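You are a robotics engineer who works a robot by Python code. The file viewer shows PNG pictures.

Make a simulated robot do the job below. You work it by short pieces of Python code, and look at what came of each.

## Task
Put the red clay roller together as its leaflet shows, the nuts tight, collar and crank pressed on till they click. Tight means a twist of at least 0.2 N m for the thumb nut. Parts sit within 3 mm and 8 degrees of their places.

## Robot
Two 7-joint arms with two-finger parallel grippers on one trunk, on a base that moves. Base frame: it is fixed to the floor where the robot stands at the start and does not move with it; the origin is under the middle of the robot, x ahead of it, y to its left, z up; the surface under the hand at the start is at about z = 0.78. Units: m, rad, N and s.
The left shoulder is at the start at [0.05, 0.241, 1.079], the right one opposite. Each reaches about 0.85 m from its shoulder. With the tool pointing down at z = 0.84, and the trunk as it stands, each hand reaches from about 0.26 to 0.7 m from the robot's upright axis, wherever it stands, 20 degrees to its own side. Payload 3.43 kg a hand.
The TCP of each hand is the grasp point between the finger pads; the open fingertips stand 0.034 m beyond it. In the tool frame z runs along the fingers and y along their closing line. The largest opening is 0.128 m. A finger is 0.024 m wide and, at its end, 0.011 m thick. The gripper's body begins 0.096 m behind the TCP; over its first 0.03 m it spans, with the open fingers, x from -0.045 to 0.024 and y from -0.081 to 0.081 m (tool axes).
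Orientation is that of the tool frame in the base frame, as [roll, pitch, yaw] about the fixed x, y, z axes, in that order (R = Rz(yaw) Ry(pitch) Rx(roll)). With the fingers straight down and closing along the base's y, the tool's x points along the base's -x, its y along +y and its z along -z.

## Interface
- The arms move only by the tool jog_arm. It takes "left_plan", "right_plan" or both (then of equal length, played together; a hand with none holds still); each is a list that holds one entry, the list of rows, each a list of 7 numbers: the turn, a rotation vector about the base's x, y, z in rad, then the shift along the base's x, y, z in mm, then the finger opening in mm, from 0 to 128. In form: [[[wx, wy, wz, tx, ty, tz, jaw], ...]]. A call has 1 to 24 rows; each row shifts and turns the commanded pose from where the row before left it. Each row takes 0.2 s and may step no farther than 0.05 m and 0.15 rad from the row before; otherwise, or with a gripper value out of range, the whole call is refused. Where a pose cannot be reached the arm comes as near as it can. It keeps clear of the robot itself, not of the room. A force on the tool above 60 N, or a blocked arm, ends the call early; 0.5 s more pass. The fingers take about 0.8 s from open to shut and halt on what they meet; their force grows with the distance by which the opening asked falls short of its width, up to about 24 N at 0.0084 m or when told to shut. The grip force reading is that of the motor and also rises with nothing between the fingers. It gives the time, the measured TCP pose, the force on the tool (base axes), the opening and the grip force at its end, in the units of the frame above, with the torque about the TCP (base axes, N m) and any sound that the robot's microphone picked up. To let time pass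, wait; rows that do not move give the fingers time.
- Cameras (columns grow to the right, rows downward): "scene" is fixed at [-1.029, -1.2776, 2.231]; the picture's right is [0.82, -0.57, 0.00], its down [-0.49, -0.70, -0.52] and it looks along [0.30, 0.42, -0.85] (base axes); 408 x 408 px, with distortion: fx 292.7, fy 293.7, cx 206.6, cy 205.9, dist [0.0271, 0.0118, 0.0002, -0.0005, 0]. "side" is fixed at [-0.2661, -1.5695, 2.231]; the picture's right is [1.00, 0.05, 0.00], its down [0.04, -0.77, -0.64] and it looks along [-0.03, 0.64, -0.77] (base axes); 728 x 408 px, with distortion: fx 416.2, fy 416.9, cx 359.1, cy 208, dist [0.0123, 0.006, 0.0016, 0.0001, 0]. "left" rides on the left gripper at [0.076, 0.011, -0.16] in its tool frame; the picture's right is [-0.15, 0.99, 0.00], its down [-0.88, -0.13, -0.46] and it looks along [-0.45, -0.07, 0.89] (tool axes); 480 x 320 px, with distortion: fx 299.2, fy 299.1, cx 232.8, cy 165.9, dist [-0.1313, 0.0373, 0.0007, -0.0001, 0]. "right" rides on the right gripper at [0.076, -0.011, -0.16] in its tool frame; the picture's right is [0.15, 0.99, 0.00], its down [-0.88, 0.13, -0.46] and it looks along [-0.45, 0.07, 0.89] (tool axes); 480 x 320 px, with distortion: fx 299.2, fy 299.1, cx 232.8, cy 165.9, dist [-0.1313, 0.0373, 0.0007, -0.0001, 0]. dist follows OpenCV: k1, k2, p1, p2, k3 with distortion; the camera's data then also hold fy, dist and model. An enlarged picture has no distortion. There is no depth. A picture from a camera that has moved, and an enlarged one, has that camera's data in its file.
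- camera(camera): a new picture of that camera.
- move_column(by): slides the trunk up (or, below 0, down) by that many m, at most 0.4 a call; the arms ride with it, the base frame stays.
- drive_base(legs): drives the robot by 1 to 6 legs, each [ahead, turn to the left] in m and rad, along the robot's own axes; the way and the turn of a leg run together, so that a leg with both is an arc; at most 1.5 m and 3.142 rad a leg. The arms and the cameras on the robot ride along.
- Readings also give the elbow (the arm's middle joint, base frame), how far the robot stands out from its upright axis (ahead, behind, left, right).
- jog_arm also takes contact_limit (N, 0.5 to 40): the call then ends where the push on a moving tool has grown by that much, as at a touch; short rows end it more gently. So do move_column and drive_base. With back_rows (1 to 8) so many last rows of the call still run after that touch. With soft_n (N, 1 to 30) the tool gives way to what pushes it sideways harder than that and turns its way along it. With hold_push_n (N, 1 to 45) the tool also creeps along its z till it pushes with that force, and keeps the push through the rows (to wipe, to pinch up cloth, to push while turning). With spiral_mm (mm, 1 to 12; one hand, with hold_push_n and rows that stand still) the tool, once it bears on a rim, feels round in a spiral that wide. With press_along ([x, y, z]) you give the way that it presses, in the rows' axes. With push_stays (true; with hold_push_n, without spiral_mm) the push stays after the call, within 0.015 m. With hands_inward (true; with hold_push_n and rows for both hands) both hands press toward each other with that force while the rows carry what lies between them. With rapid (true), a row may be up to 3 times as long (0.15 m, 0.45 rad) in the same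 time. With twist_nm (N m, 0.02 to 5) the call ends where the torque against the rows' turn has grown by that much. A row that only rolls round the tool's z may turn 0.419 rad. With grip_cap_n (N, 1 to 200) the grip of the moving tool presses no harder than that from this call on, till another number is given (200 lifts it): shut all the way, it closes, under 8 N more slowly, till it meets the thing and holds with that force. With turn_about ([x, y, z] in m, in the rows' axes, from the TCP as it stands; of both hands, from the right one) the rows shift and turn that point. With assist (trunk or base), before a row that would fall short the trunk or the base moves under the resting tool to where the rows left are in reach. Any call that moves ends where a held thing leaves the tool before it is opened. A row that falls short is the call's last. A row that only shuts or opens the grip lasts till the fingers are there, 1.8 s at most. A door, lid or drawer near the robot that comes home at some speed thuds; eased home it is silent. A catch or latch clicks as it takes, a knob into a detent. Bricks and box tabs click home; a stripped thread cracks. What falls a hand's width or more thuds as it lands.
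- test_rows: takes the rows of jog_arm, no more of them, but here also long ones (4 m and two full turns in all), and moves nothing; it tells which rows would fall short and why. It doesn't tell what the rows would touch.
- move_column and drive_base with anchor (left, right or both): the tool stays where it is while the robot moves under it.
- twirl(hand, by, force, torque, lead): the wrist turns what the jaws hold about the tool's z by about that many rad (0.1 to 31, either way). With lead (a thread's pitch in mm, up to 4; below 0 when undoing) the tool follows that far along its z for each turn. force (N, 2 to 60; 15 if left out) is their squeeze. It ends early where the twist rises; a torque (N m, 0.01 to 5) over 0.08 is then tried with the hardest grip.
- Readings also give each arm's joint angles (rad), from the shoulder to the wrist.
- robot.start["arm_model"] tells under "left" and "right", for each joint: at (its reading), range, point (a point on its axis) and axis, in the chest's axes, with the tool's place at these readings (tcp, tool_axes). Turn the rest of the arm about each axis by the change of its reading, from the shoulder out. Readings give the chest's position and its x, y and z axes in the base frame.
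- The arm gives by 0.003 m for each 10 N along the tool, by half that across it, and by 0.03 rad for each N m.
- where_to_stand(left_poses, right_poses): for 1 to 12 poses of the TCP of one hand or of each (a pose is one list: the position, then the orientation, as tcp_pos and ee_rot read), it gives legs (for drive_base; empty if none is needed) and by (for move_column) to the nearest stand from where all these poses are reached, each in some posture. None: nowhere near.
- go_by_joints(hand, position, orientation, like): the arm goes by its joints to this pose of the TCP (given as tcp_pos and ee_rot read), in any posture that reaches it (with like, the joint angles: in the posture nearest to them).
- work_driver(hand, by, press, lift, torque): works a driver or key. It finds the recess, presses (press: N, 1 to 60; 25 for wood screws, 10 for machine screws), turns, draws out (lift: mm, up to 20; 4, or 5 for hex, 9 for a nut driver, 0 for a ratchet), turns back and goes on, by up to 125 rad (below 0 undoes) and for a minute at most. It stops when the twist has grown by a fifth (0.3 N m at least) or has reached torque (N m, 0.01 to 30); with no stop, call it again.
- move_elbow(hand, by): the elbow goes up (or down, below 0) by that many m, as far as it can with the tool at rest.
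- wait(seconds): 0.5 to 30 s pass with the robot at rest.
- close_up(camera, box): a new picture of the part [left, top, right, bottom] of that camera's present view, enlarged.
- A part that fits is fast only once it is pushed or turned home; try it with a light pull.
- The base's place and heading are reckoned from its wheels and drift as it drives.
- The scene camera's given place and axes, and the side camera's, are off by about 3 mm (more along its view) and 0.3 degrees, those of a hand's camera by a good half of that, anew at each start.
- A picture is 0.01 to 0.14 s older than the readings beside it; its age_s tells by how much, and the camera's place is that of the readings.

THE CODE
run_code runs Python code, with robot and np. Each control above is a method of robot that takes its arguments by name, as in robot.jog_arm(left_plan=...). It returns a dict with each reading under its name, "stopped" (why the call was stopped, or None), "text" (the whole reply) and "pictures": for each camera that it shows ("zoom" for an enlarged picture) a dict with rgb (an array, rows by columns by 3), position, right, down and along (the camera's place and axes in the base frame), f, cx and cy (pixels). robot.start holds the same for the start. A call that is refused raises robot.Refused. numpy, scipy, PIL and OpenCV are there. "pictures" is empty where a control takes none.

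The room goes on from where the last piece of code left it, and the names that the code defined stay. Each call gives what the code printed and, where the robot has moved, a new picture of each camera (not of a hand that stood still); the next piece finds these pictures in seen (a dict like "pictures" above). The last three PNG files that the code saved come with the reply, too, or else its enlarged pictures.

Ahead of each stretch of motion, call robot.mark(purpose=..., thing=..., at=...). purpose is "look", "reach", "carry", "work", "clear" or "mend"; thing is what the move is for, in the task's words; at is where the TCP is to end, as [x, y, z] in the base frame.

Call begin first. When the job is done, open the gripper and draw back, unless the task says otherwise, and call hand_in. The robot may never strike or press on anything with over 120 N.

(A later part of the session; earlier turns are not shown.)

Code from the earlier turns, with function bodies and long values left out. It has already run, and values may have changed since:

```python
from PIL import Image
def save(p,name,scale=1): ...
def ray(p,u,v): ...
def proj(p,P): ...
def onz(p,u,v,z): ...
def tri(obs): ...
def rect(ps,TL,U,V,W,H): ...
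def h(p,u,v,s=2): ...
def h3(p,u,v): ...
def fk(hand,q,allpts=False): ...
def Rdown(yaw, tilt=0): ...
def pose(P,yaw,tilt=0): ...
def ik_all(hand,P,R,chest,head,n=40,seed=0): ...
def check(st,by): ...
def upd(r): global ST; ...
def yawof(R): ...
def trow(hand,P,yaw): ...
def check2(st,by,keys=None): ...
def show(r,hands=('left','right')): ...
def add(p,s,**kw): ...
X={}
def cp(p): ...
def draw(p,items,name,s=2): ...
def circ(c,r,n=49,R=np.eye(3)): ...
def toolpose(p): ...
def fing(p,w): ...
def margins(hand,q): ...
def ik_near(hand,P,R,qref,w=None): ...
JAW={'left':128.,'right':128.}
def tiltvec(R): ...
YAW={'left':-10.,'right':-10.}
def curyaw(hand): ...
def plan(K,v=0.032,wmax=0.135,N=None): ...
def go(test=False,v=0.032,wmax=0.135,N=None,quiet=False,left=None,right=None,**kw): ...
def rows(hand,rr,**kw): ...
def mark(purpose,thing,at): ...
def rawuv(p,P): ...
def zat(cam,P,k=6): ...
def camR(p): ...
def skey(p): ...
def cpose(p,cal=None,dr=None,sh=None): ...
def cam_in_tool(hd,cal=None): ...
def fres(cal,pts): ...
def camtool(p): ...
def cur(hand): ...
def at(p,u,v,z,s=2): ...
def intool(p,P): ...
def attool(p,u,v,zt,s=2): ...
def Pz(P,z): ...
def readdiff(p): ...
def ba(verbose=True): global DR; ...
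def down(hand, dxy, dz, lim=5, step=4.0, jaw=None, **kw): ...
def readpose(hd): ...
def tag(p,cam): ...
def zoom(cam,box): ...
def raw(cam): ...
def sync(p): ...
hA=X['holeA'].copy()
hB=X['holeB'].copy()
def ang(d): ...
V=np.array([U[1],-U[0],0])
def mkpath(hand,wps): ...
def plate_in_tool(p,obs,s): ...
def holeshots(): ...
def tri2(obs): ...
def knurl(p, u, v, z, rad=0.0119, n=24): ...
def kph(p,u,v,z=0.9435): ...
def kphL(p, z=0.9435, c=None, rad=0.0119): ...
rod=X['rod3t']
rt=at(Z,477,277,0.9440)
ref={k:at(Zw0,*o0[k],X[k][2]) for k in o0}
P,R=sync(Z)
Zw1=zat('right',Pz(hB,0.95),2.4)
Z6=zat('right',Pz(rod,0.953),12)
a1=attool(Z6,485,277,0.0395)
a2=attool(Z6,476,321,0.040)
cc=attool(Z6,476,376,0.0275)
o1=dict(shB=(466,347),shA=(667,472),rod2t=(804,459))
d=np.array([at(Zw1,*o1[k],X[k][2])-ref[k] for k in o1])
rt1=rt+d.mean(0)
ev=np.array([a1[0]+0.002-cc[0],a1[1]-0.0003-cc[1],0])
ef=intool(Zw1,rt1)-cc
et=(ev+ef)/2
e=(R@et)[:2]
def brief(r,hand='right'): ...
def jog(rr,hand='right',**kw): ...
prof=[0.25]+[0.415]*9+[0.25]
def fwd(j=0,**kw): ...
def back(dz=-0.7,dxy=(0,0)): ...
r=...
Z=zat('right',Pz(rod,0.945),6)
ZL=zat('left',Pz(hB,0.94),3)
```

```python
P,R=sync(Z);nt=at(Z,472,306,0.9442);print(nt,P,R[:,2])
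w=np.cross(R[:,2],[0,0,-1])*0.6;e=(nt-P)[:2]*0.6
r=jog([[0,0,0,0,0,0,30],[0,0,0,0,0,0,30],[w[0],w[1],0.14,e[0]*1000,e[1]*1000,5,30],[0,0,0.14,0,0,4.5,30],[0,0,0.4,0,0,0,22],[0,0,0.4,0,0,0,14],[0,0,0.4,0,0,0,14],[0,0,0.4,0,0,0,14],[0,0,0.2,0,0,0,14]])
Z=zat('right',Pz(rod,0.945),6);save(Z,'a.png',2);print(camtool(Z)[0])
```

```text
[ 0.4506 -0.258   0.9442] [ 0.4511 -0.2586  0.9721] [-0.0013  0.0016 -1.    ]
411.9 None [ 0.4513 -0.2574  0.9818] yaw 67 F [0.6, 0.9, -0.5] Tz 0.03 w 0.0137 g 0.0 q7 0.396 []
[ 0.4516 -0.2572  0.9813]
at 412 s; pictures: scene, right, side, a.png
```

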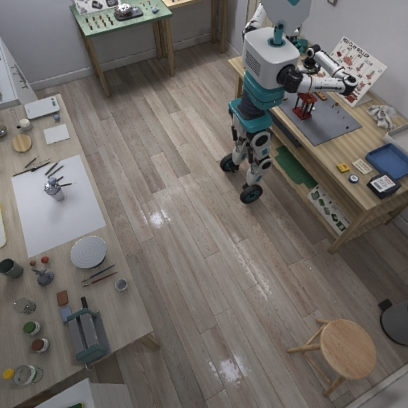

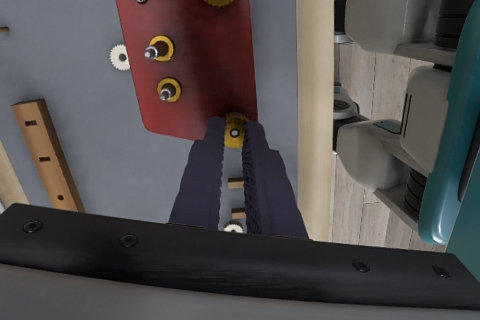

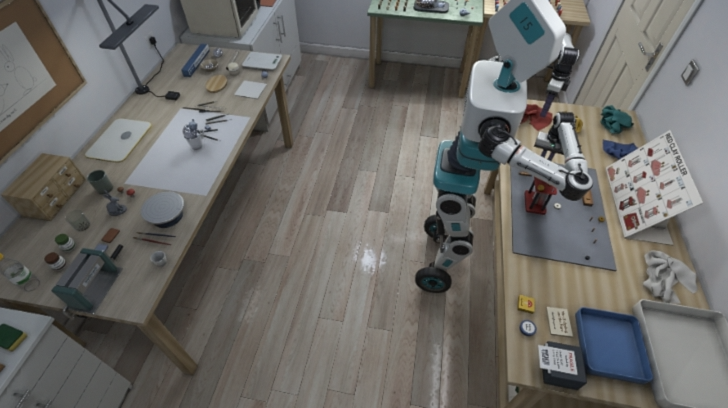

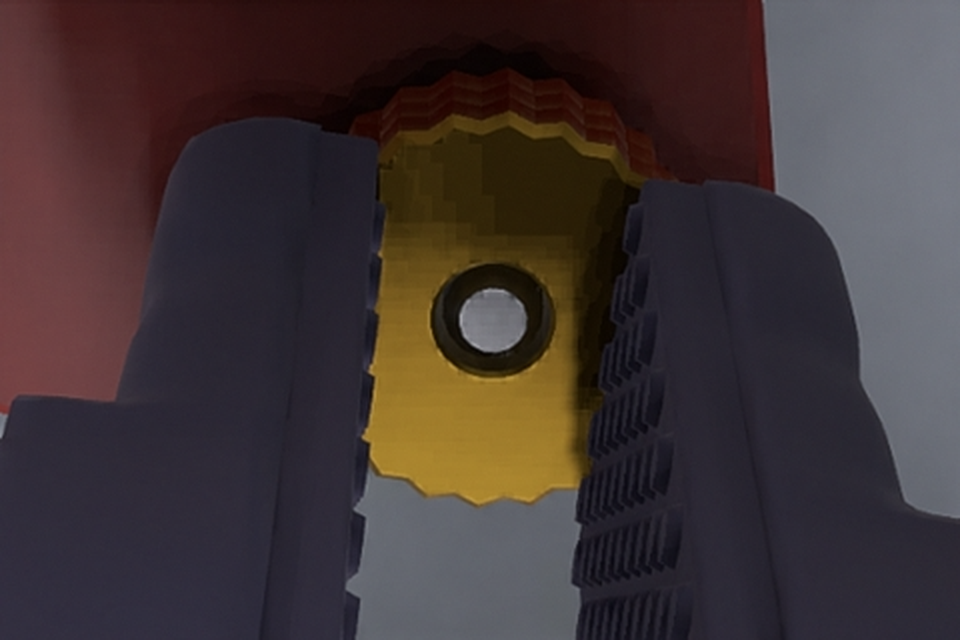

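```python
P,R=sync(Z);nt=at(Z,493,320,0.9442);e=(nt-(P+R[:,2]*0.037))[:2];print(e,kph(Z,493,320,0.9442))
r=jog([[0,0,0,e[0]*700,e[1]*700,-2.5,14]])
r=jog([[0,0,0,0,0,0,14]]*5+[[0,0,-0.045,0,0,0,14]]*8,hold_push_n=32,twist_nm=0.38)
Z=zat('right',Pz(rod,0.945),6);save(Z,'a.png',2);print(camtool(Z)[0],r['text'][-300:])
```

```text
[-0.0009 -0.0007] (np.float64(11.12), 4958)
412.4 None [ 0.4517 -0.2571  0.9793] yaw 67 F [0.8, -0.1, -0.3] Tz -0.01 w 0.0137 g 0.0 q7 0.4 []
416.5 None [ 0.4496 -0.2586  0.979 ] yaw 47 F [-3.6, -5.1, 31.8] Tz 0.25 w 0.0132 g 0.0 q7 0.742 []
[ 0.4495 -0.2586  0.979 ]  about the tool's z of: [2.269, -3.665]
trunk travel left (down, up): [-0.383, 0.018]
robot x, y, heading: [0.1651, -0.1459, -0.179]
stands out: [0.39, 0.28, 0.508, 0.417]
chest position: [0.1613, -0.1427, 1.2104]
chest axes: [[0.9849, -0.1728, 0.0019], [0.1728, 0.9849, 0.0003], [-0.0019, 0.0, 1.0]]
at 417 s; pictures: scene, right, side, a.png
```

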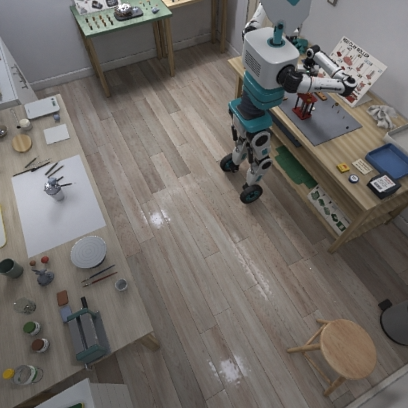

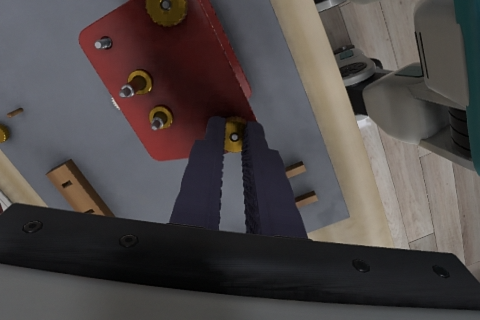

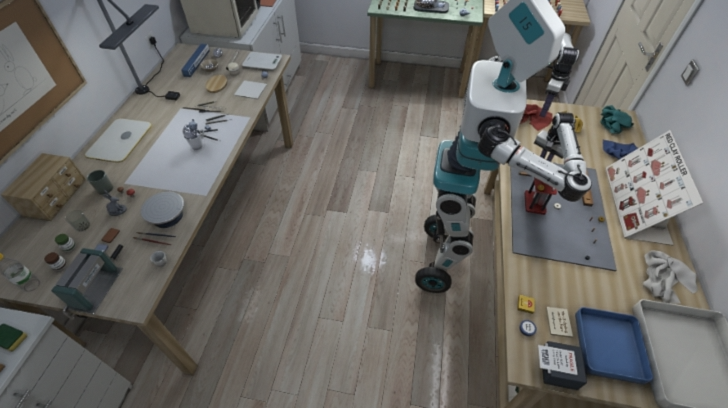

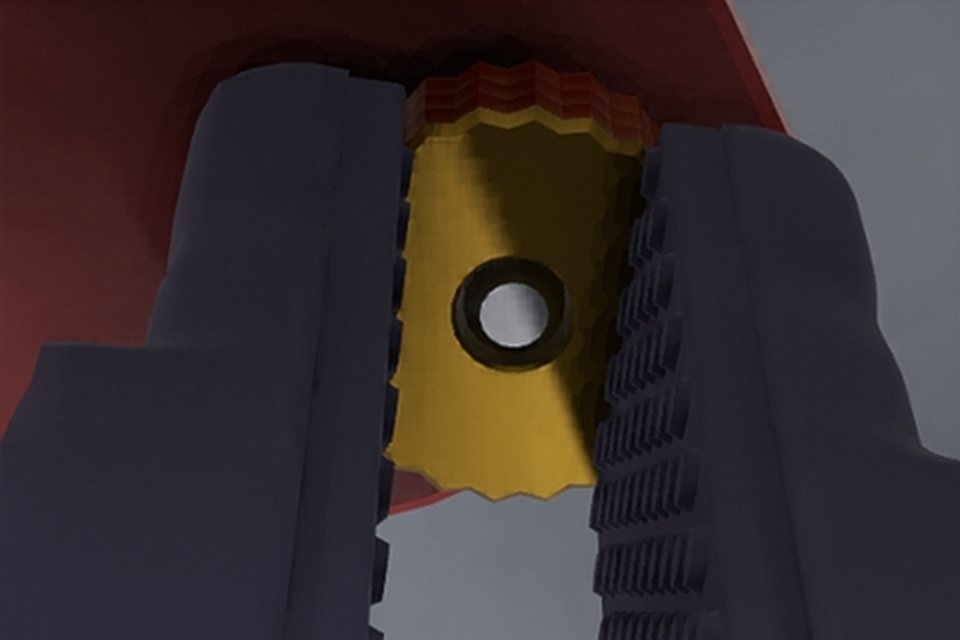

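```python
print(kph(Z,513,314,0.9442))
r=jog([[0,0,-0.022,0,0,0,14]]*6,hold_push_n=34,twist_nm=0.14)
Z=zat('right',Pz(rod,0.945),6);save(Z,'a.png',2);print(camtool(Z)[0])
```

```text
(np.float64(5.0), 4416)
418.8 None [ 0.4491 -0.2588  0.979 ] yaw 40 F [-4.2, -6.0, 34.4] Tz 0.31 w 0.0133 g 0.1 q7 0.871 []
[ 0.4493 -0.258   0.979 ]
at 419 s; pictures: scene, right, side, a.png
```

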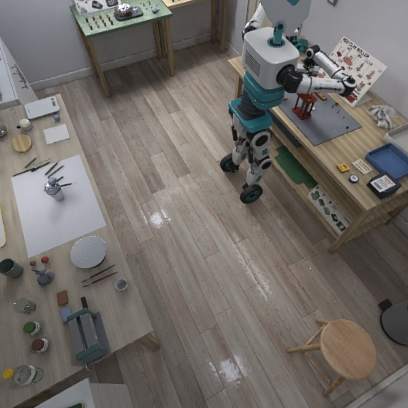

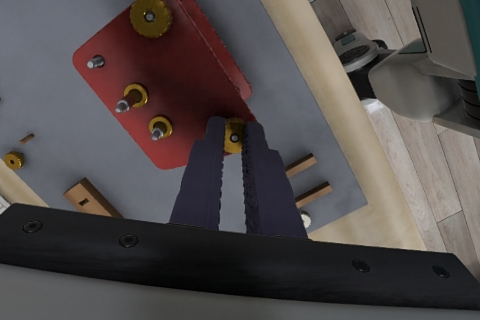

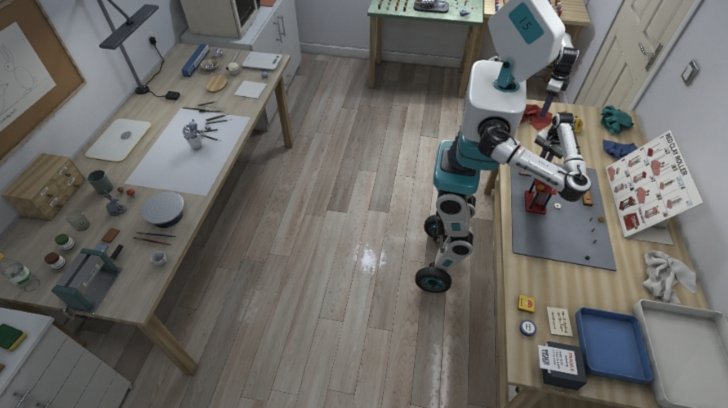

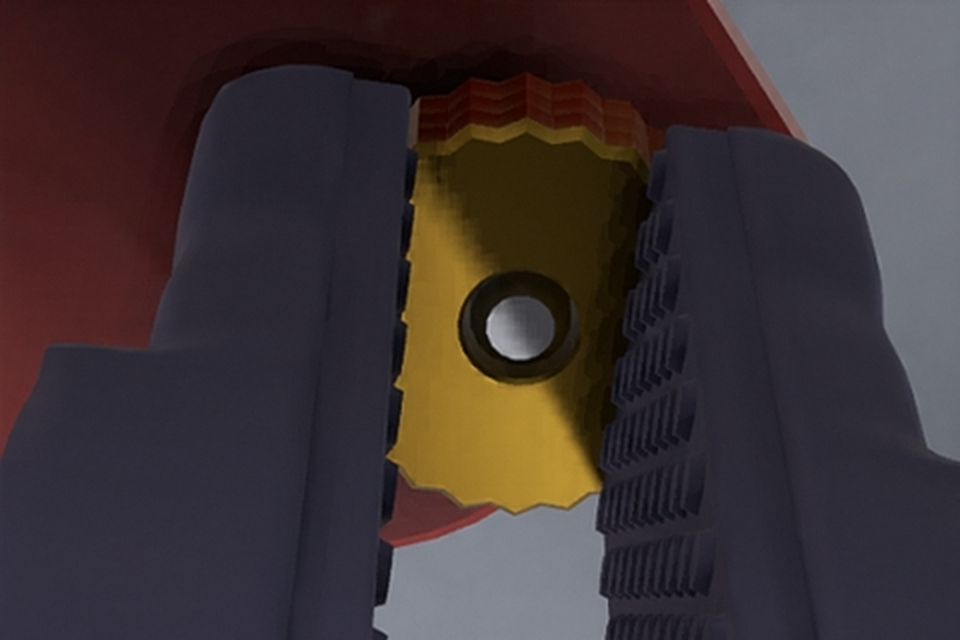

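```python
print(kph(Z,520,327,0.9442))
P,R=sync(Z)
mark('clear','second thumb nut',P+[0,0,0.03])
r=jog([[0,0,0,0,0,10,14],[0,0,0,0,0,13,14],[0,0,0,0,0,18,18]])
P,R=sync(raw('right'));YAW['right']=yawof(R);print(P,YAW)
n3=X['nut3']
mark('reach','third thumb nut',Pz(n3,0.829))
wp=[(np.array([0.475,-0.265,1.03]),45,24),(np.array([0.59,-0.32,1.025]),70,34),(np.array([0.715,-0.382,0.94]),96,38),(Pz(n3,0.88),100,38)]
if go(right=wp,test=True):
    go(right=wp)
    jog([[0,0,0,0,0,-12,38],[0,0,0,0,0,-8,38],[0,0,0,0,0,-4,38]])
Z=zat('right',n3,5);save(Z,'a.png',2);print(camtool(Z)[0])
ZL=zat('left',Pz(hB,0.94),3);save(ZL,'b.png',2)
```

```text
(np.float64(1.93), 3900)
419.9 None [ 0.4515 -0.2569  1.0062] yaw 39 F [-0.1, -0.4, 1.1] Tz -0.01 w 0.0185 g 0.1 q7 0.895 []
[ 0.4515 -0.2568  1.0059] {'left': np.float64(-28.0), 'right': np.float64(39.108159080919684)}
14 rows: every row is in reach
t 423.1 stopped None
right [ 0.7297 -0.3898  0.8782] yaw 99.67 z [ 0.0019  0.0044 -1.    ] F [0.3, -0.8, 0.6] T [-0.03, -0.02, 0.02] w 0.0374 g 0.1 q [1.367, 0.267, -1.496, 0.888, 1.407, -1.461, -1.292]
  > right joints allow a turn about the tool's z of: [4.363, -1.571]
424.0 None [ 0.7323 -0.3914  0.8577] yaw 100 F [0.5, -0.2, 0.1] Tz -0.02 w 0.0374 g 0.1 q7 -1.306 []
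[ 0.7314 -0.3908  0.8576]
at 424 s; pictures: scene, right, side, a.png, b.png
```

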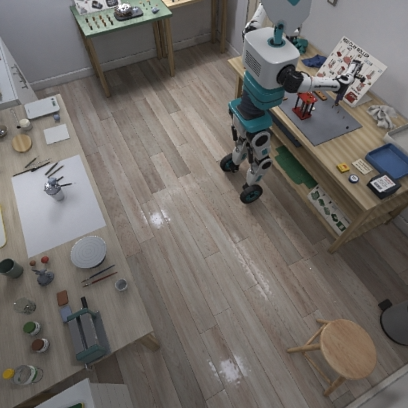

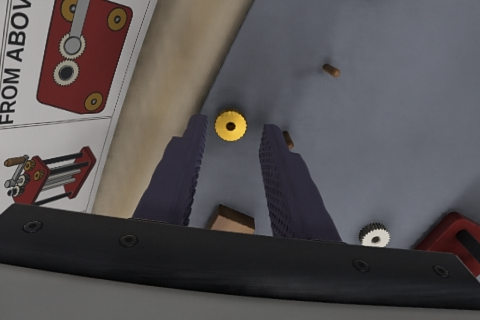

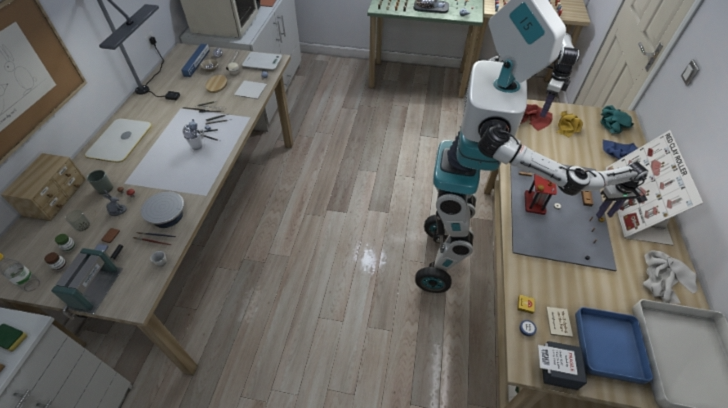

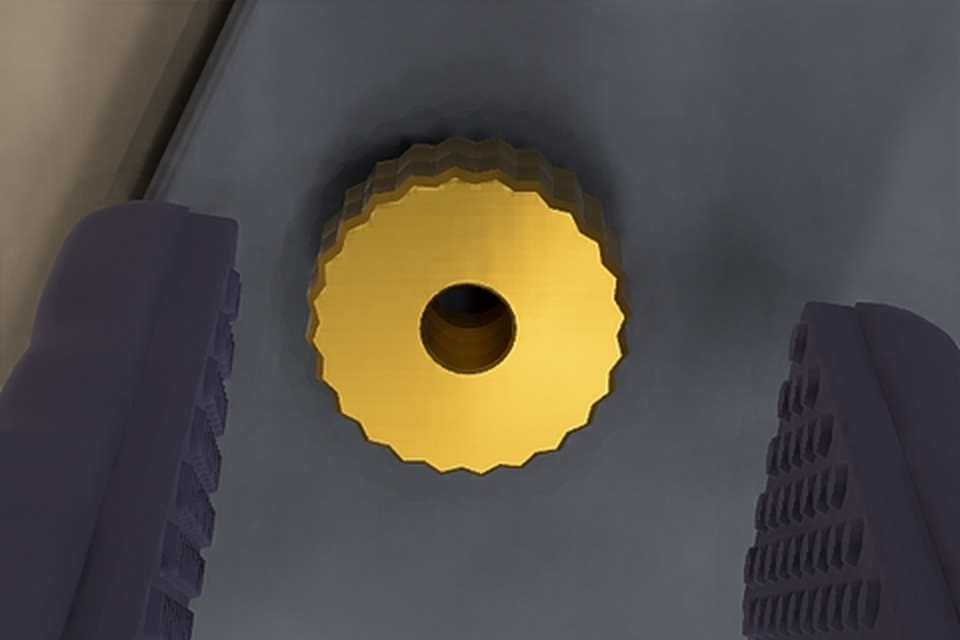

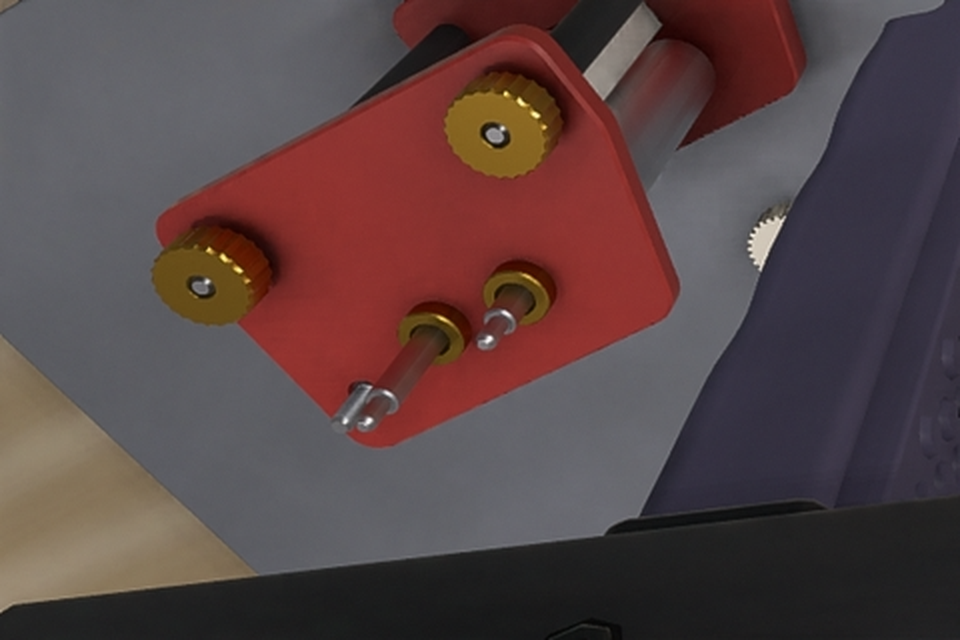

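```python
P,R=sync(Z)
Zl=zoom('right',[0,0,180,120]);im=np.asarray(Zl['rgb']).astype('uint8');Image.fromarray(im).resize((960,640),Image.LANCZOS).save('b.png')
Zl2=zoom('right',[0,120,135,210]);save(Zl2,'c.png',2)
c=at(Z,468,328,0.803);e=(c-(P+R[:,2]*0.0546))[:2];print(c,e,R[:,2]);e*=0.75;dz=P[2]-0.8297
r=jog([[0,0,0,e[0]*500,e[1]*500,-dz*400,36],[0,0,0,e[0]*500,e[1]*500,-dz*400,35],[0,0,0,0,0,-dz*200,33]])
Z=zat('right',n3,5);P,R=sync(Z);save(Z,'a.png',2);print(P,intool(Z,c))
```

```text
[ 0.7336 -0.3895  0.803 ] [0.002  0.0011] [ 0.0021  0.003  -1.    ]
425.2 None [ 0.7333 -0.3904  0.828 ] yaw 100 F [0.1, 0.2, -0.1] Tz -0.03 w 0.0324 g 0.0 q7 -1.349 []
[ 0.7332 -0.3896  0.8278] [ 0.     -0.0003  0.0248]
at 425 s; pictures: scene, right, side, b.png, c.png, a.png
```

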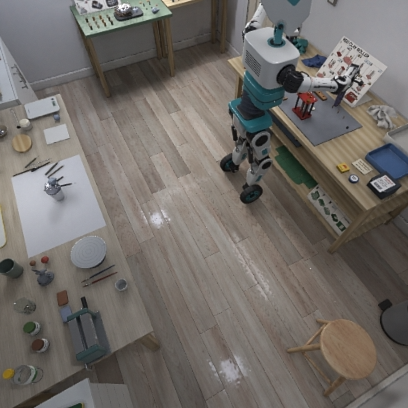

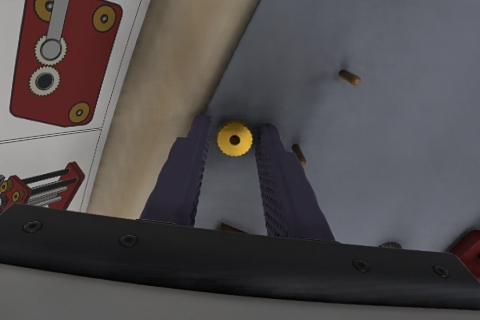

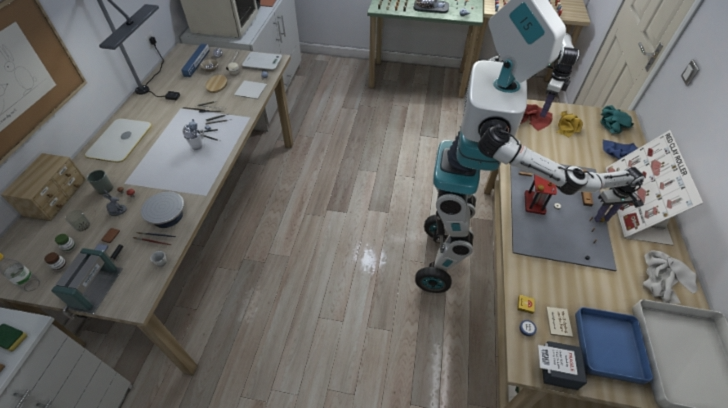

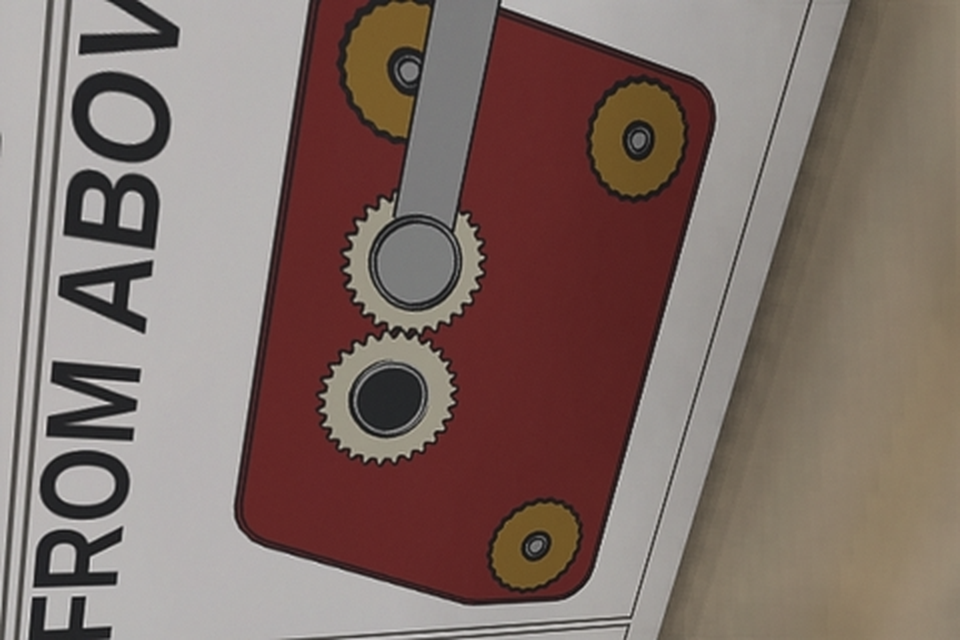

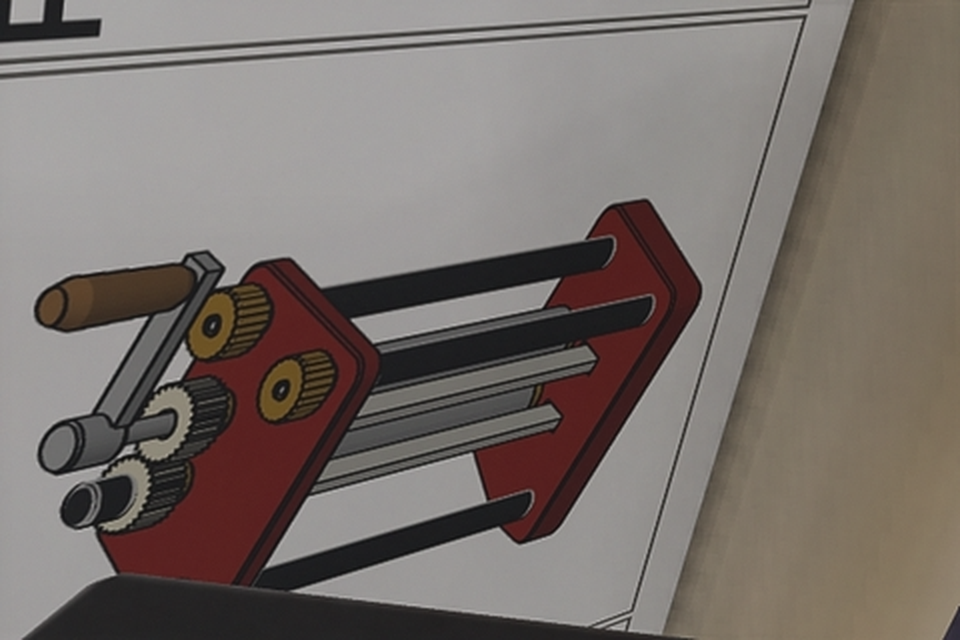

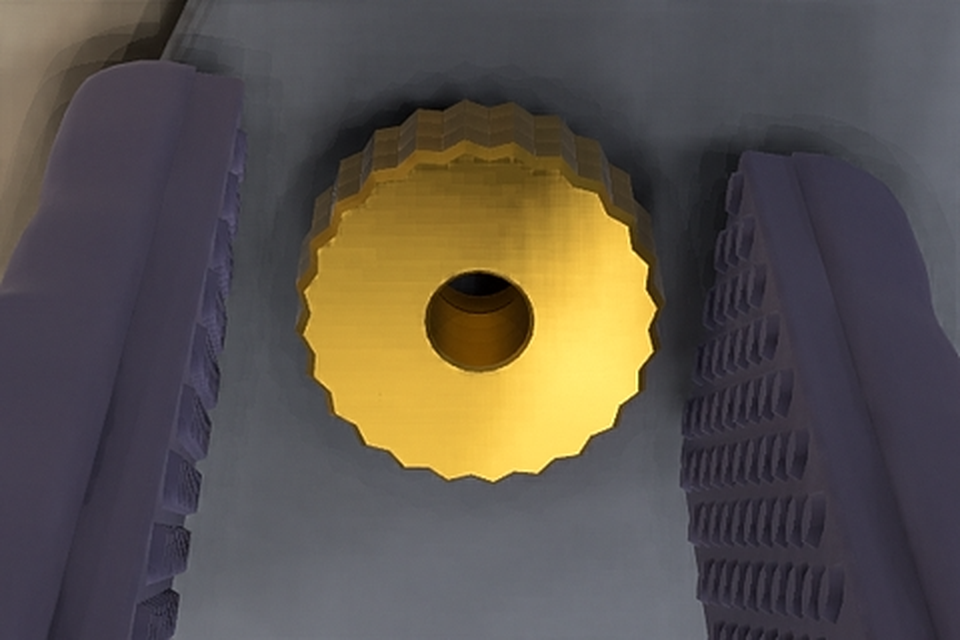

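```python
r=jog([[0,0,0,0,0,0,0]])
Zg=zat('right',n3,5);P,R=sync(Zg);save(Zg,'c.png',2);print(P)
rod=X['rod2t']
mark('carry','third thumb nut',Pz(rod,0.975))
wp=[(P+[-0.003,0,0.06],102,0),(np.array([0.66,-0.382,0.99]),120,0),(np.array([0.54,-0.365,1.042]),142,0),(Pz(rod,1.040),148,0)]
if go(right=wp,test=True):
    go(right=wp)
    jog([[0,0,0,0,0,-9,0],[0,0,0,0,0,-6,0],[0,0,0,0,0,-4,0]])
Z=zat('right',Pz(rod,0.96),4);save(Z,'a.png',2);print(camtool(Z)[0])
Zw0=zat('right',Pz(X['shA'],0.95)-0.015*np.r_[V[:2],0],2.4);save(Zw0,'b.png',2)
```

```text
426.0 None [ 0.7334 -0.3904  0.8281] yaw 100 F [0.3, 0.1, 0.3] Tz 0.0 w 0.0232 g 23.7 q7 -1.349 []
[ 0.7333 -0.3896  0.8279]
14 rows: every row is in reach
t 429.3 stopped None
right [ 0.4829 -0.3573  1.0413] yaw 148.14 z [ 0.0046 -0.0021 -1.    ] F [-1.5, 0.0, 0.0] T [0.01, 0.01, 0.02] w 0.0232 g 24.1 q [1.56, 0.768, -1.323, 2.168, 1.695, -1.773, -1.347]
  > right joints allow a turn about the tool's z of: [4.363, -1.571]
430.4 None [ 0.486  -0.3581  1.0233] yaw 148 F [0.1, 0.4, 0.9] Tz 0.02 w 0.0232 g 24.5 q7 -1.361 []
[ 0.4857 -0.3581  1.0229]
at 430 s; pictures: scene, right, side, c.png, a.png, b.png
```

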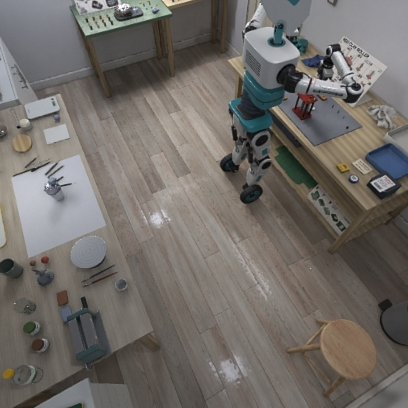

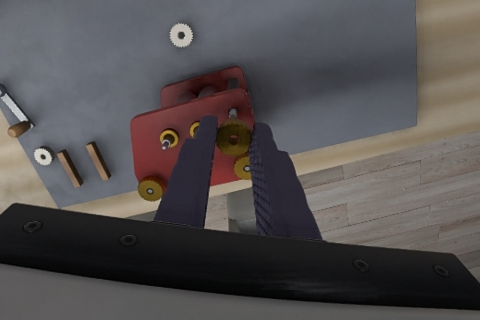

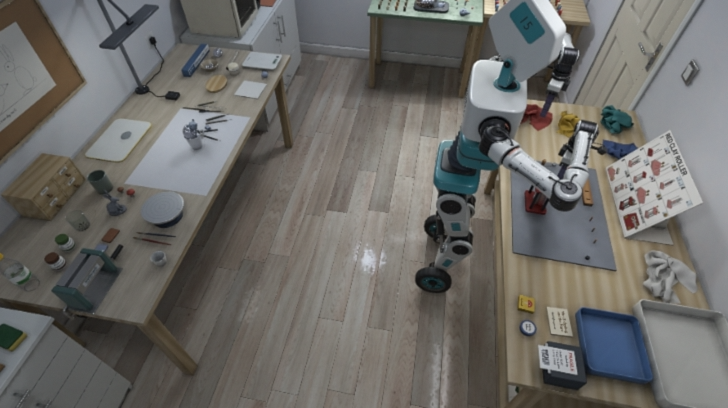

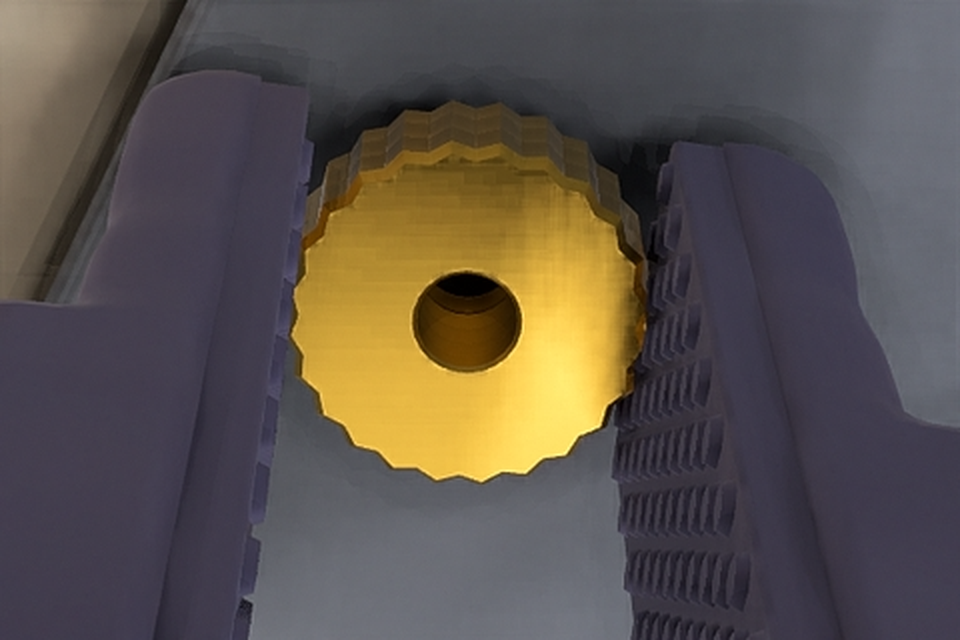

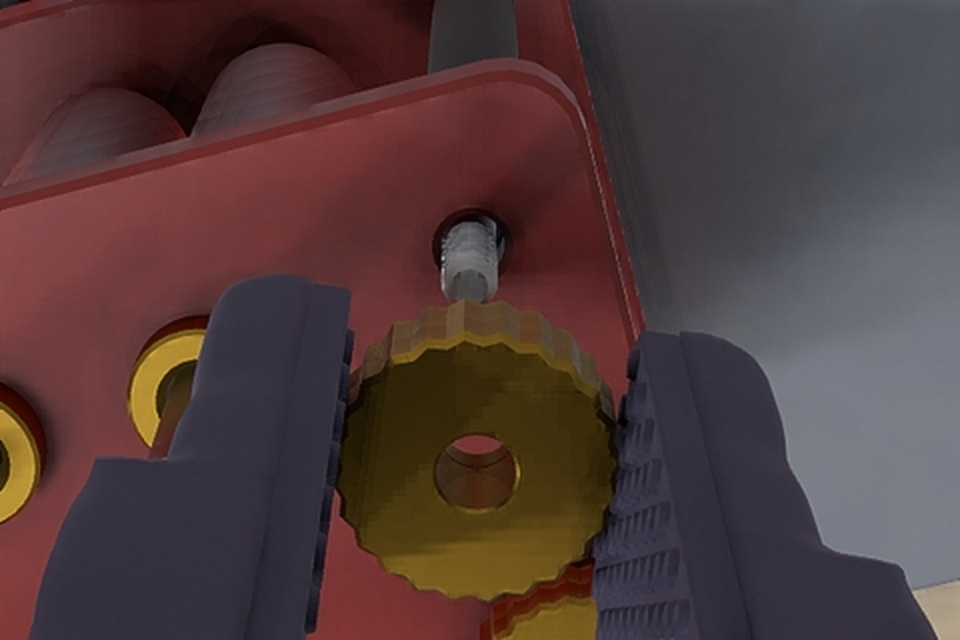

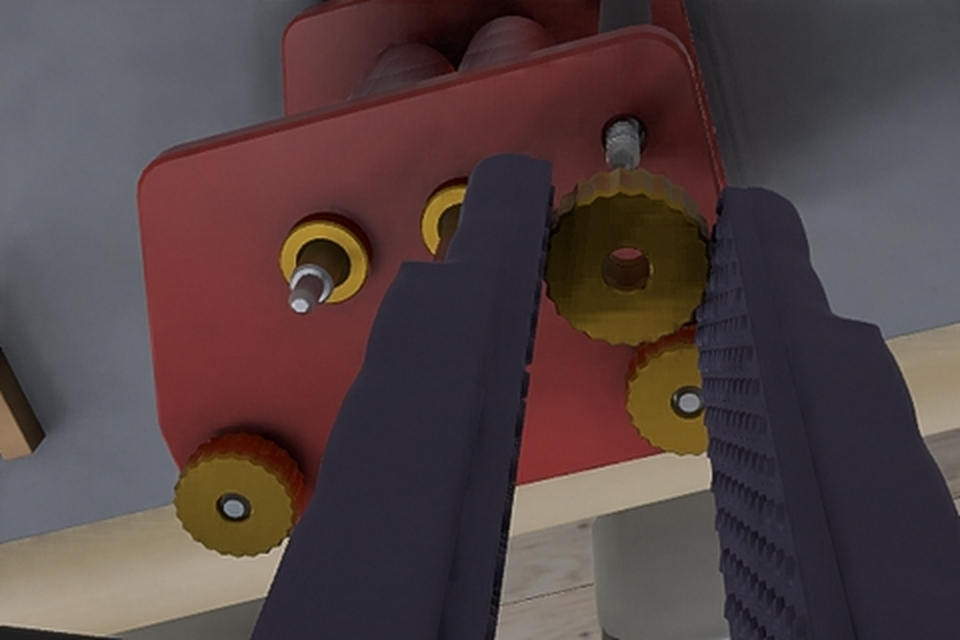

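```python
P,R=sync(Z)
offn=attool(Z,477,472,0.025);print(offn)
rt=at(Z,469,287,0.9444);print(rt-X['rod2t'],intool(Z,X['shA']))
o0=dict(shB=(300,305),rod3t=(234,508),rod1t=(689,402))
ref={k:at(Zw0,*o0[k],X[k][2]) for k in o0}
for k in ref: print(k,ref[k]-X[k])
nb=P+R@np.array([offn[0],offn[1],0.038]);print(nb,(rt-nb),R[:,2])
w=np.cross(R[:,2],[0,0,-1])*0.5
e=(rt-nb-np.cross(w,R[:,2]*0.04))[:2]*0.6
r=jog([[*(w*0.5),e[0]*500,e[1]*500,-14,0],[*(w*0.5),e[0]*500,e[1]*500,-13,0],[0,0,0,0,0,-6,0],[0,0,0,0,0,-3,0]])
Zw1=zat('right',Pz(X['shA'],0.95)-0.015*np.r_[V[:2],0],2.2);save(Zw1,'a.png',2);print(camtool(Zw1)[0])
```

```text
[0.0005 0.     0.025 ]
[-0.0006  0.0015  0.    ] [-0.0191 -0.0267  0.0522]
shB [-0.0012  0.0014  0.    ]
rod3t [-0.0012  0.0015  0.    ]
rod1t [-0.0007  0.0012  0.    ]
[ 0.4861 -0.3584  0.9849] [-0.0005  0.0011 -0.0405] [ 0.0011  0.0001 -1.    ]
431.7 None [ 0.4866 -0.3583  0.9849] yaw 148 F [-0.4, 0.1, -0.4] Tz -0.03 w 0.0232 g 24.0 q7 -1.368 []
[ 0.4858 -0.3583  0.985 ]
at 432 s; pictures: scene, right, side, a.png
```

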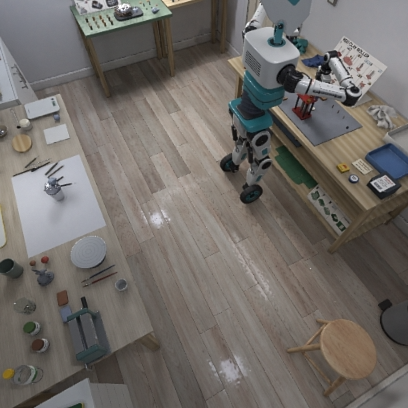

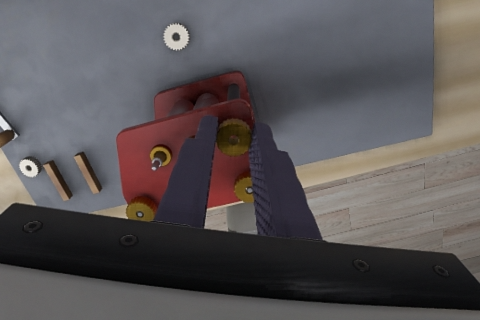

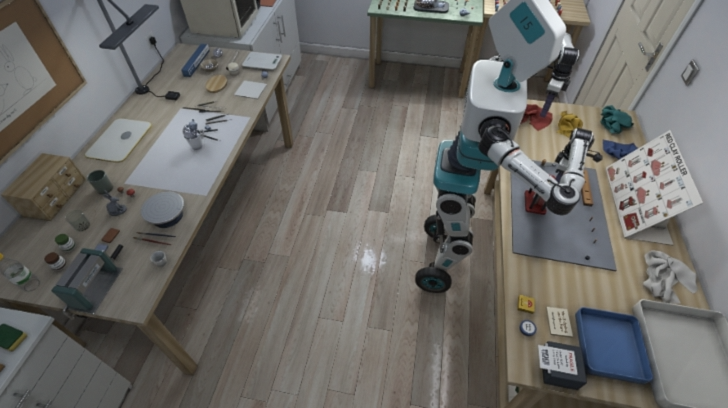

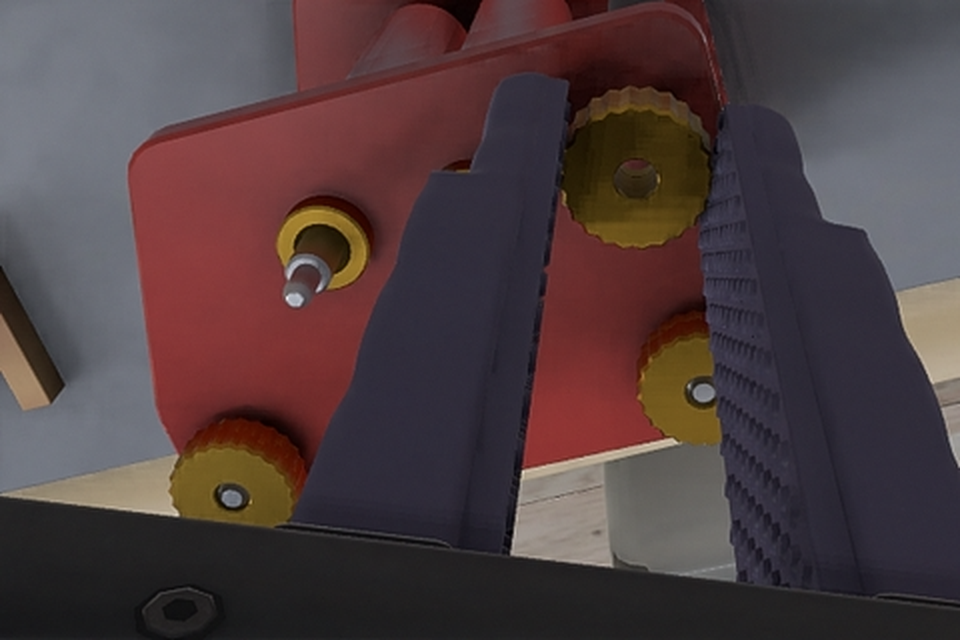

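```python
def reltr(p,obs,ref):
    # shift d (world, in p's own noisy frame) such that ref+d lies on the rays of obs
    A=np.zeros((3,3));b=np.zeros(3)
    for k,(u,v) in obs.items():
        a0=at(p,u,v,0.9);a1=at(p,u,v,1.0);d=(a1-a0)/np.linalg.norm(a1-a0);M=np.eye(3)-np.outer(d,d);A+=M;b+=M@(a0-ref[k])
    A+=np.diag([0,0,0.01]);return np.linalg.solve(A,b)
P,R=sync(Zw1)
o1=dict(shB=(295,299),rod3t=(232,497),rod1t=(703,392))
print(np.array([at(Zw1,*o1[k],X[k][2])-ref[k] for k in o1]));d=reltr(Zw1,o1,ref);print(d)
rt1=rt+d;nb=P+R@np.array([offn[0],offn[1],0.038]);e=(rt1-nb)[:2];print(rt1,nb,e)
if np.linalg.norm(e)<0.0025:
    r=jog([[0,0,0,e[0]*800,e[1]*800,-0.8,0]])
    r=down('right',np.zeros(2),0.014,lim=4,step=1.5)
Z=zat('right',Pz(rod,0.95),6);save(Z,'a.png',2);print(camtool(Z)[0])
```

```text
[[ 0.0003 -0.0011  0.    ]
 [ 0.0005 -0.0012  0.    ]
 [ 0.0005 -0.0008  0.    ]]
[ 0.     -0.0006 -0.0009]
[ 0.4856 -0.3579  0.9435] [ 0.4863 -0.3586  0.947 ] [-0.0007  0.0007]
432.2 None [ 0.4849 -0.358   0.9848] yaw 148 F [0.4, 0.5, -0.9] Tz 0.04 w 0.0232 g 24.2 q7 -1.365 []
t 434.7 stopped stopped in row 10 (right hand): the force on the tool changed by as much as was asked; the commanded pose now lies on the row's line, as far along as the tool got
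right [ 0.4857 -0.3575  0.9734] yaw 148.14 z [ 0.0012 -0.     -1.    ] F [-0.3, -0.1, -0.3] T [0.0, 0.05, -0.01] w 0.0232 g 24.1 q [1.421, 0.784, -1.412, 2.183, 1.513, -1.672, -1.37]
  > right joints allow a turn about the tool's z of: [4.363, -1.571]
  > stopped in row 10 (right hand): the force on the tool changed by as much as was asked; the commanded pose now lies on the row's line, as far along as the tool got
cam pose [ 0.486  -0.3569  0.9732]
[ 0.486  -0.3569  0.9732]
at 435 s; pictures: scene, right, side, a.png
```

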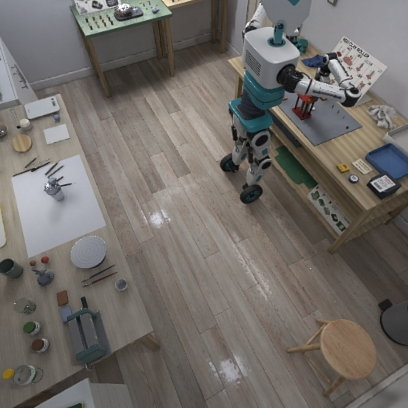

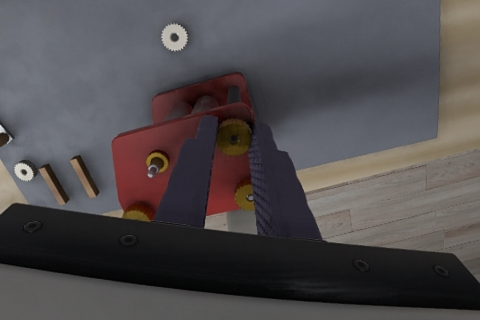

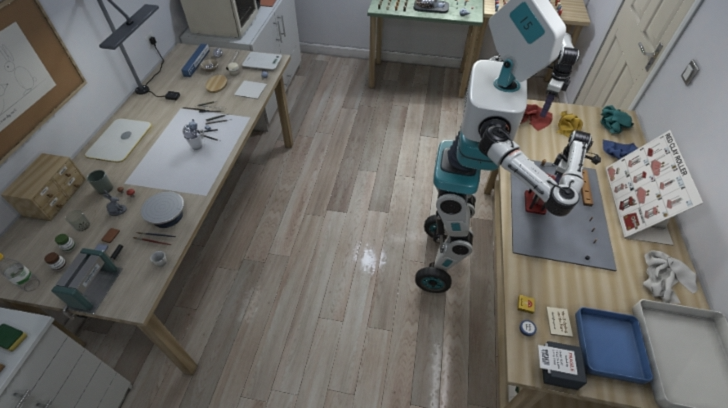

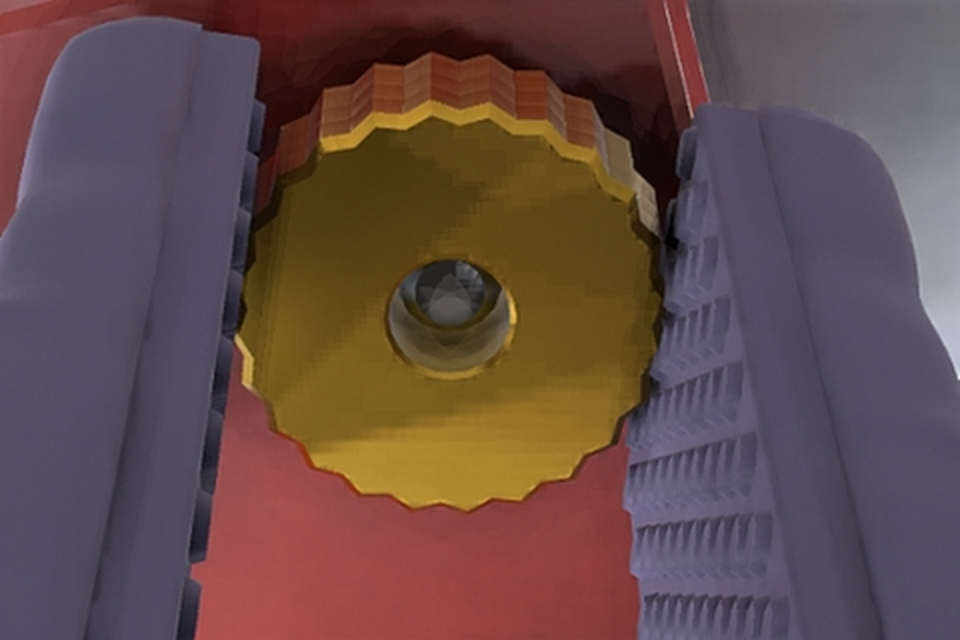

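```python
mark('work','third thumb nut',Pz(rod,0.978))
r=jog([[0,0,0,0,0,-1.2,0]])
r=jog([[0,0,-a,0,0,0,0] for a in(0.3,0.41,0.41,0.41,0.3)],twist_nm=0.12)
r=jog([[0,0,0,0,0,0,29],[0,0,0,0,0,0,29],[0,0,0,0,0,7,29],[0,0,0,0,0,7,29],[0,0,0.25,0,0,0,20]]+[[0,0,0.4,0,0,0,14]]*3)
Z=zat('right',Pz(rod,0.948),6);save(Z,'a.png',2);print(camtool(Z)[0])
```

```text
435.1 None [ 0.4857 -0.3575  0.9733] yaw 148 F [-0.4, -0.5, 1.8] Tz -0.01 w 0.0232 g 24.2 q7 -1.37 []
436.5 None [ 0.4858 -0.3575  0.9731] yaw 43 F [0.3, -0.1, 2.9] Tz 0.02 w 0.0232 g 24.1 q7 0.463 []
439.0 None [ 0.4838 -0.359   0.9861] yaw 127 F [0.1, 0.2, 0.7] Tz 0.03 w 0.0144 g 0.2 q7 -0.988 []
[ 0.4844 -0.3589  0.986 ]
at 439 s; pictures: scene, right, side, a.png
```

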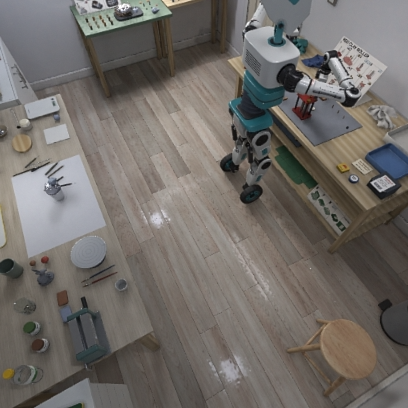

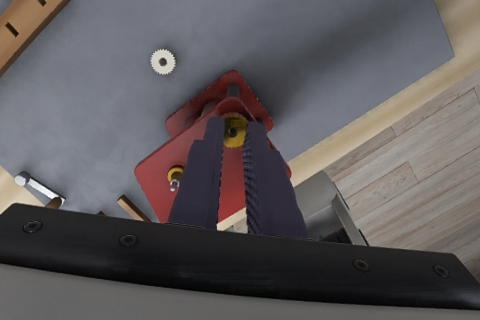

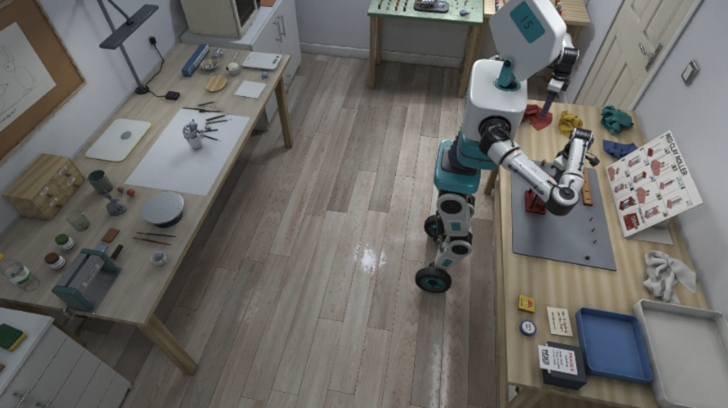

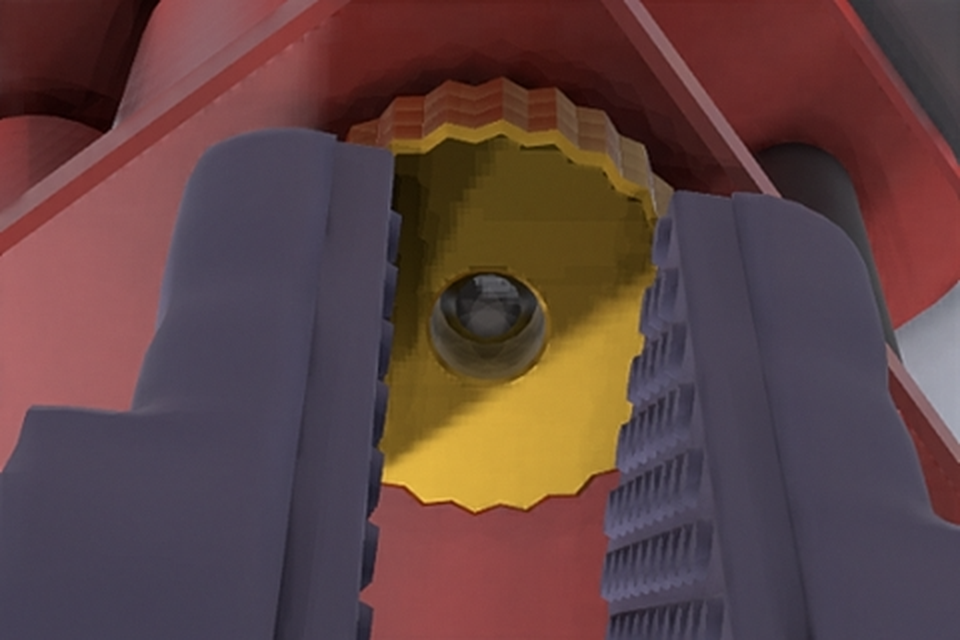

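```python
P,R=sync(Z);nt=at(Z,490,324,0.948);e=(nt-(P+R[:,2]*0.038))[:2];print(e,R[:,2])
r=jog([[0,0,0.14,e[0]*800,e[1]*800,-1,14],[0,0,0.35,0,0,0,14],[0,0,0.4,0,0,0,14],[0,0,0.2,0,0,0,14]])
def pstroke(): return jog([[0,0,0,0,0,0,14]]*3+[[0,0,-a,0,0,0,14] for a in prof],hold_push_n=13,twist_nm=0.09)
r=pstroke()
Z=zat('right',Pz(rod,0.948),6);save(Z,'a.png',2);print(camtool(Z)[0])
ZL=zat('left',Pz(hA,0.94),4);save(ZL,'b.png',2)
```

```text
[ 0.0012 -0.0002] [ 0.0043 -0.0018 -1.    ]
440.1 None [ 0.4864 -0.3585  0.9853] yaw -171 F [0.3, 0.2, -0.1] Tz 0.0 w 0.0144 g 0.1 q7 -2.079 []
443.7 None [ 0.4862 -0.3578  0.9823] yaw -54 F [-2.7, 0.8, 12.4] Tz 0.02 w 0.0152 g 1.6 q7 2.135 []
[ 0.486  -0.3575  0.9824]
at 444 s; pictures: scene, right, side, a.png, b.png
```

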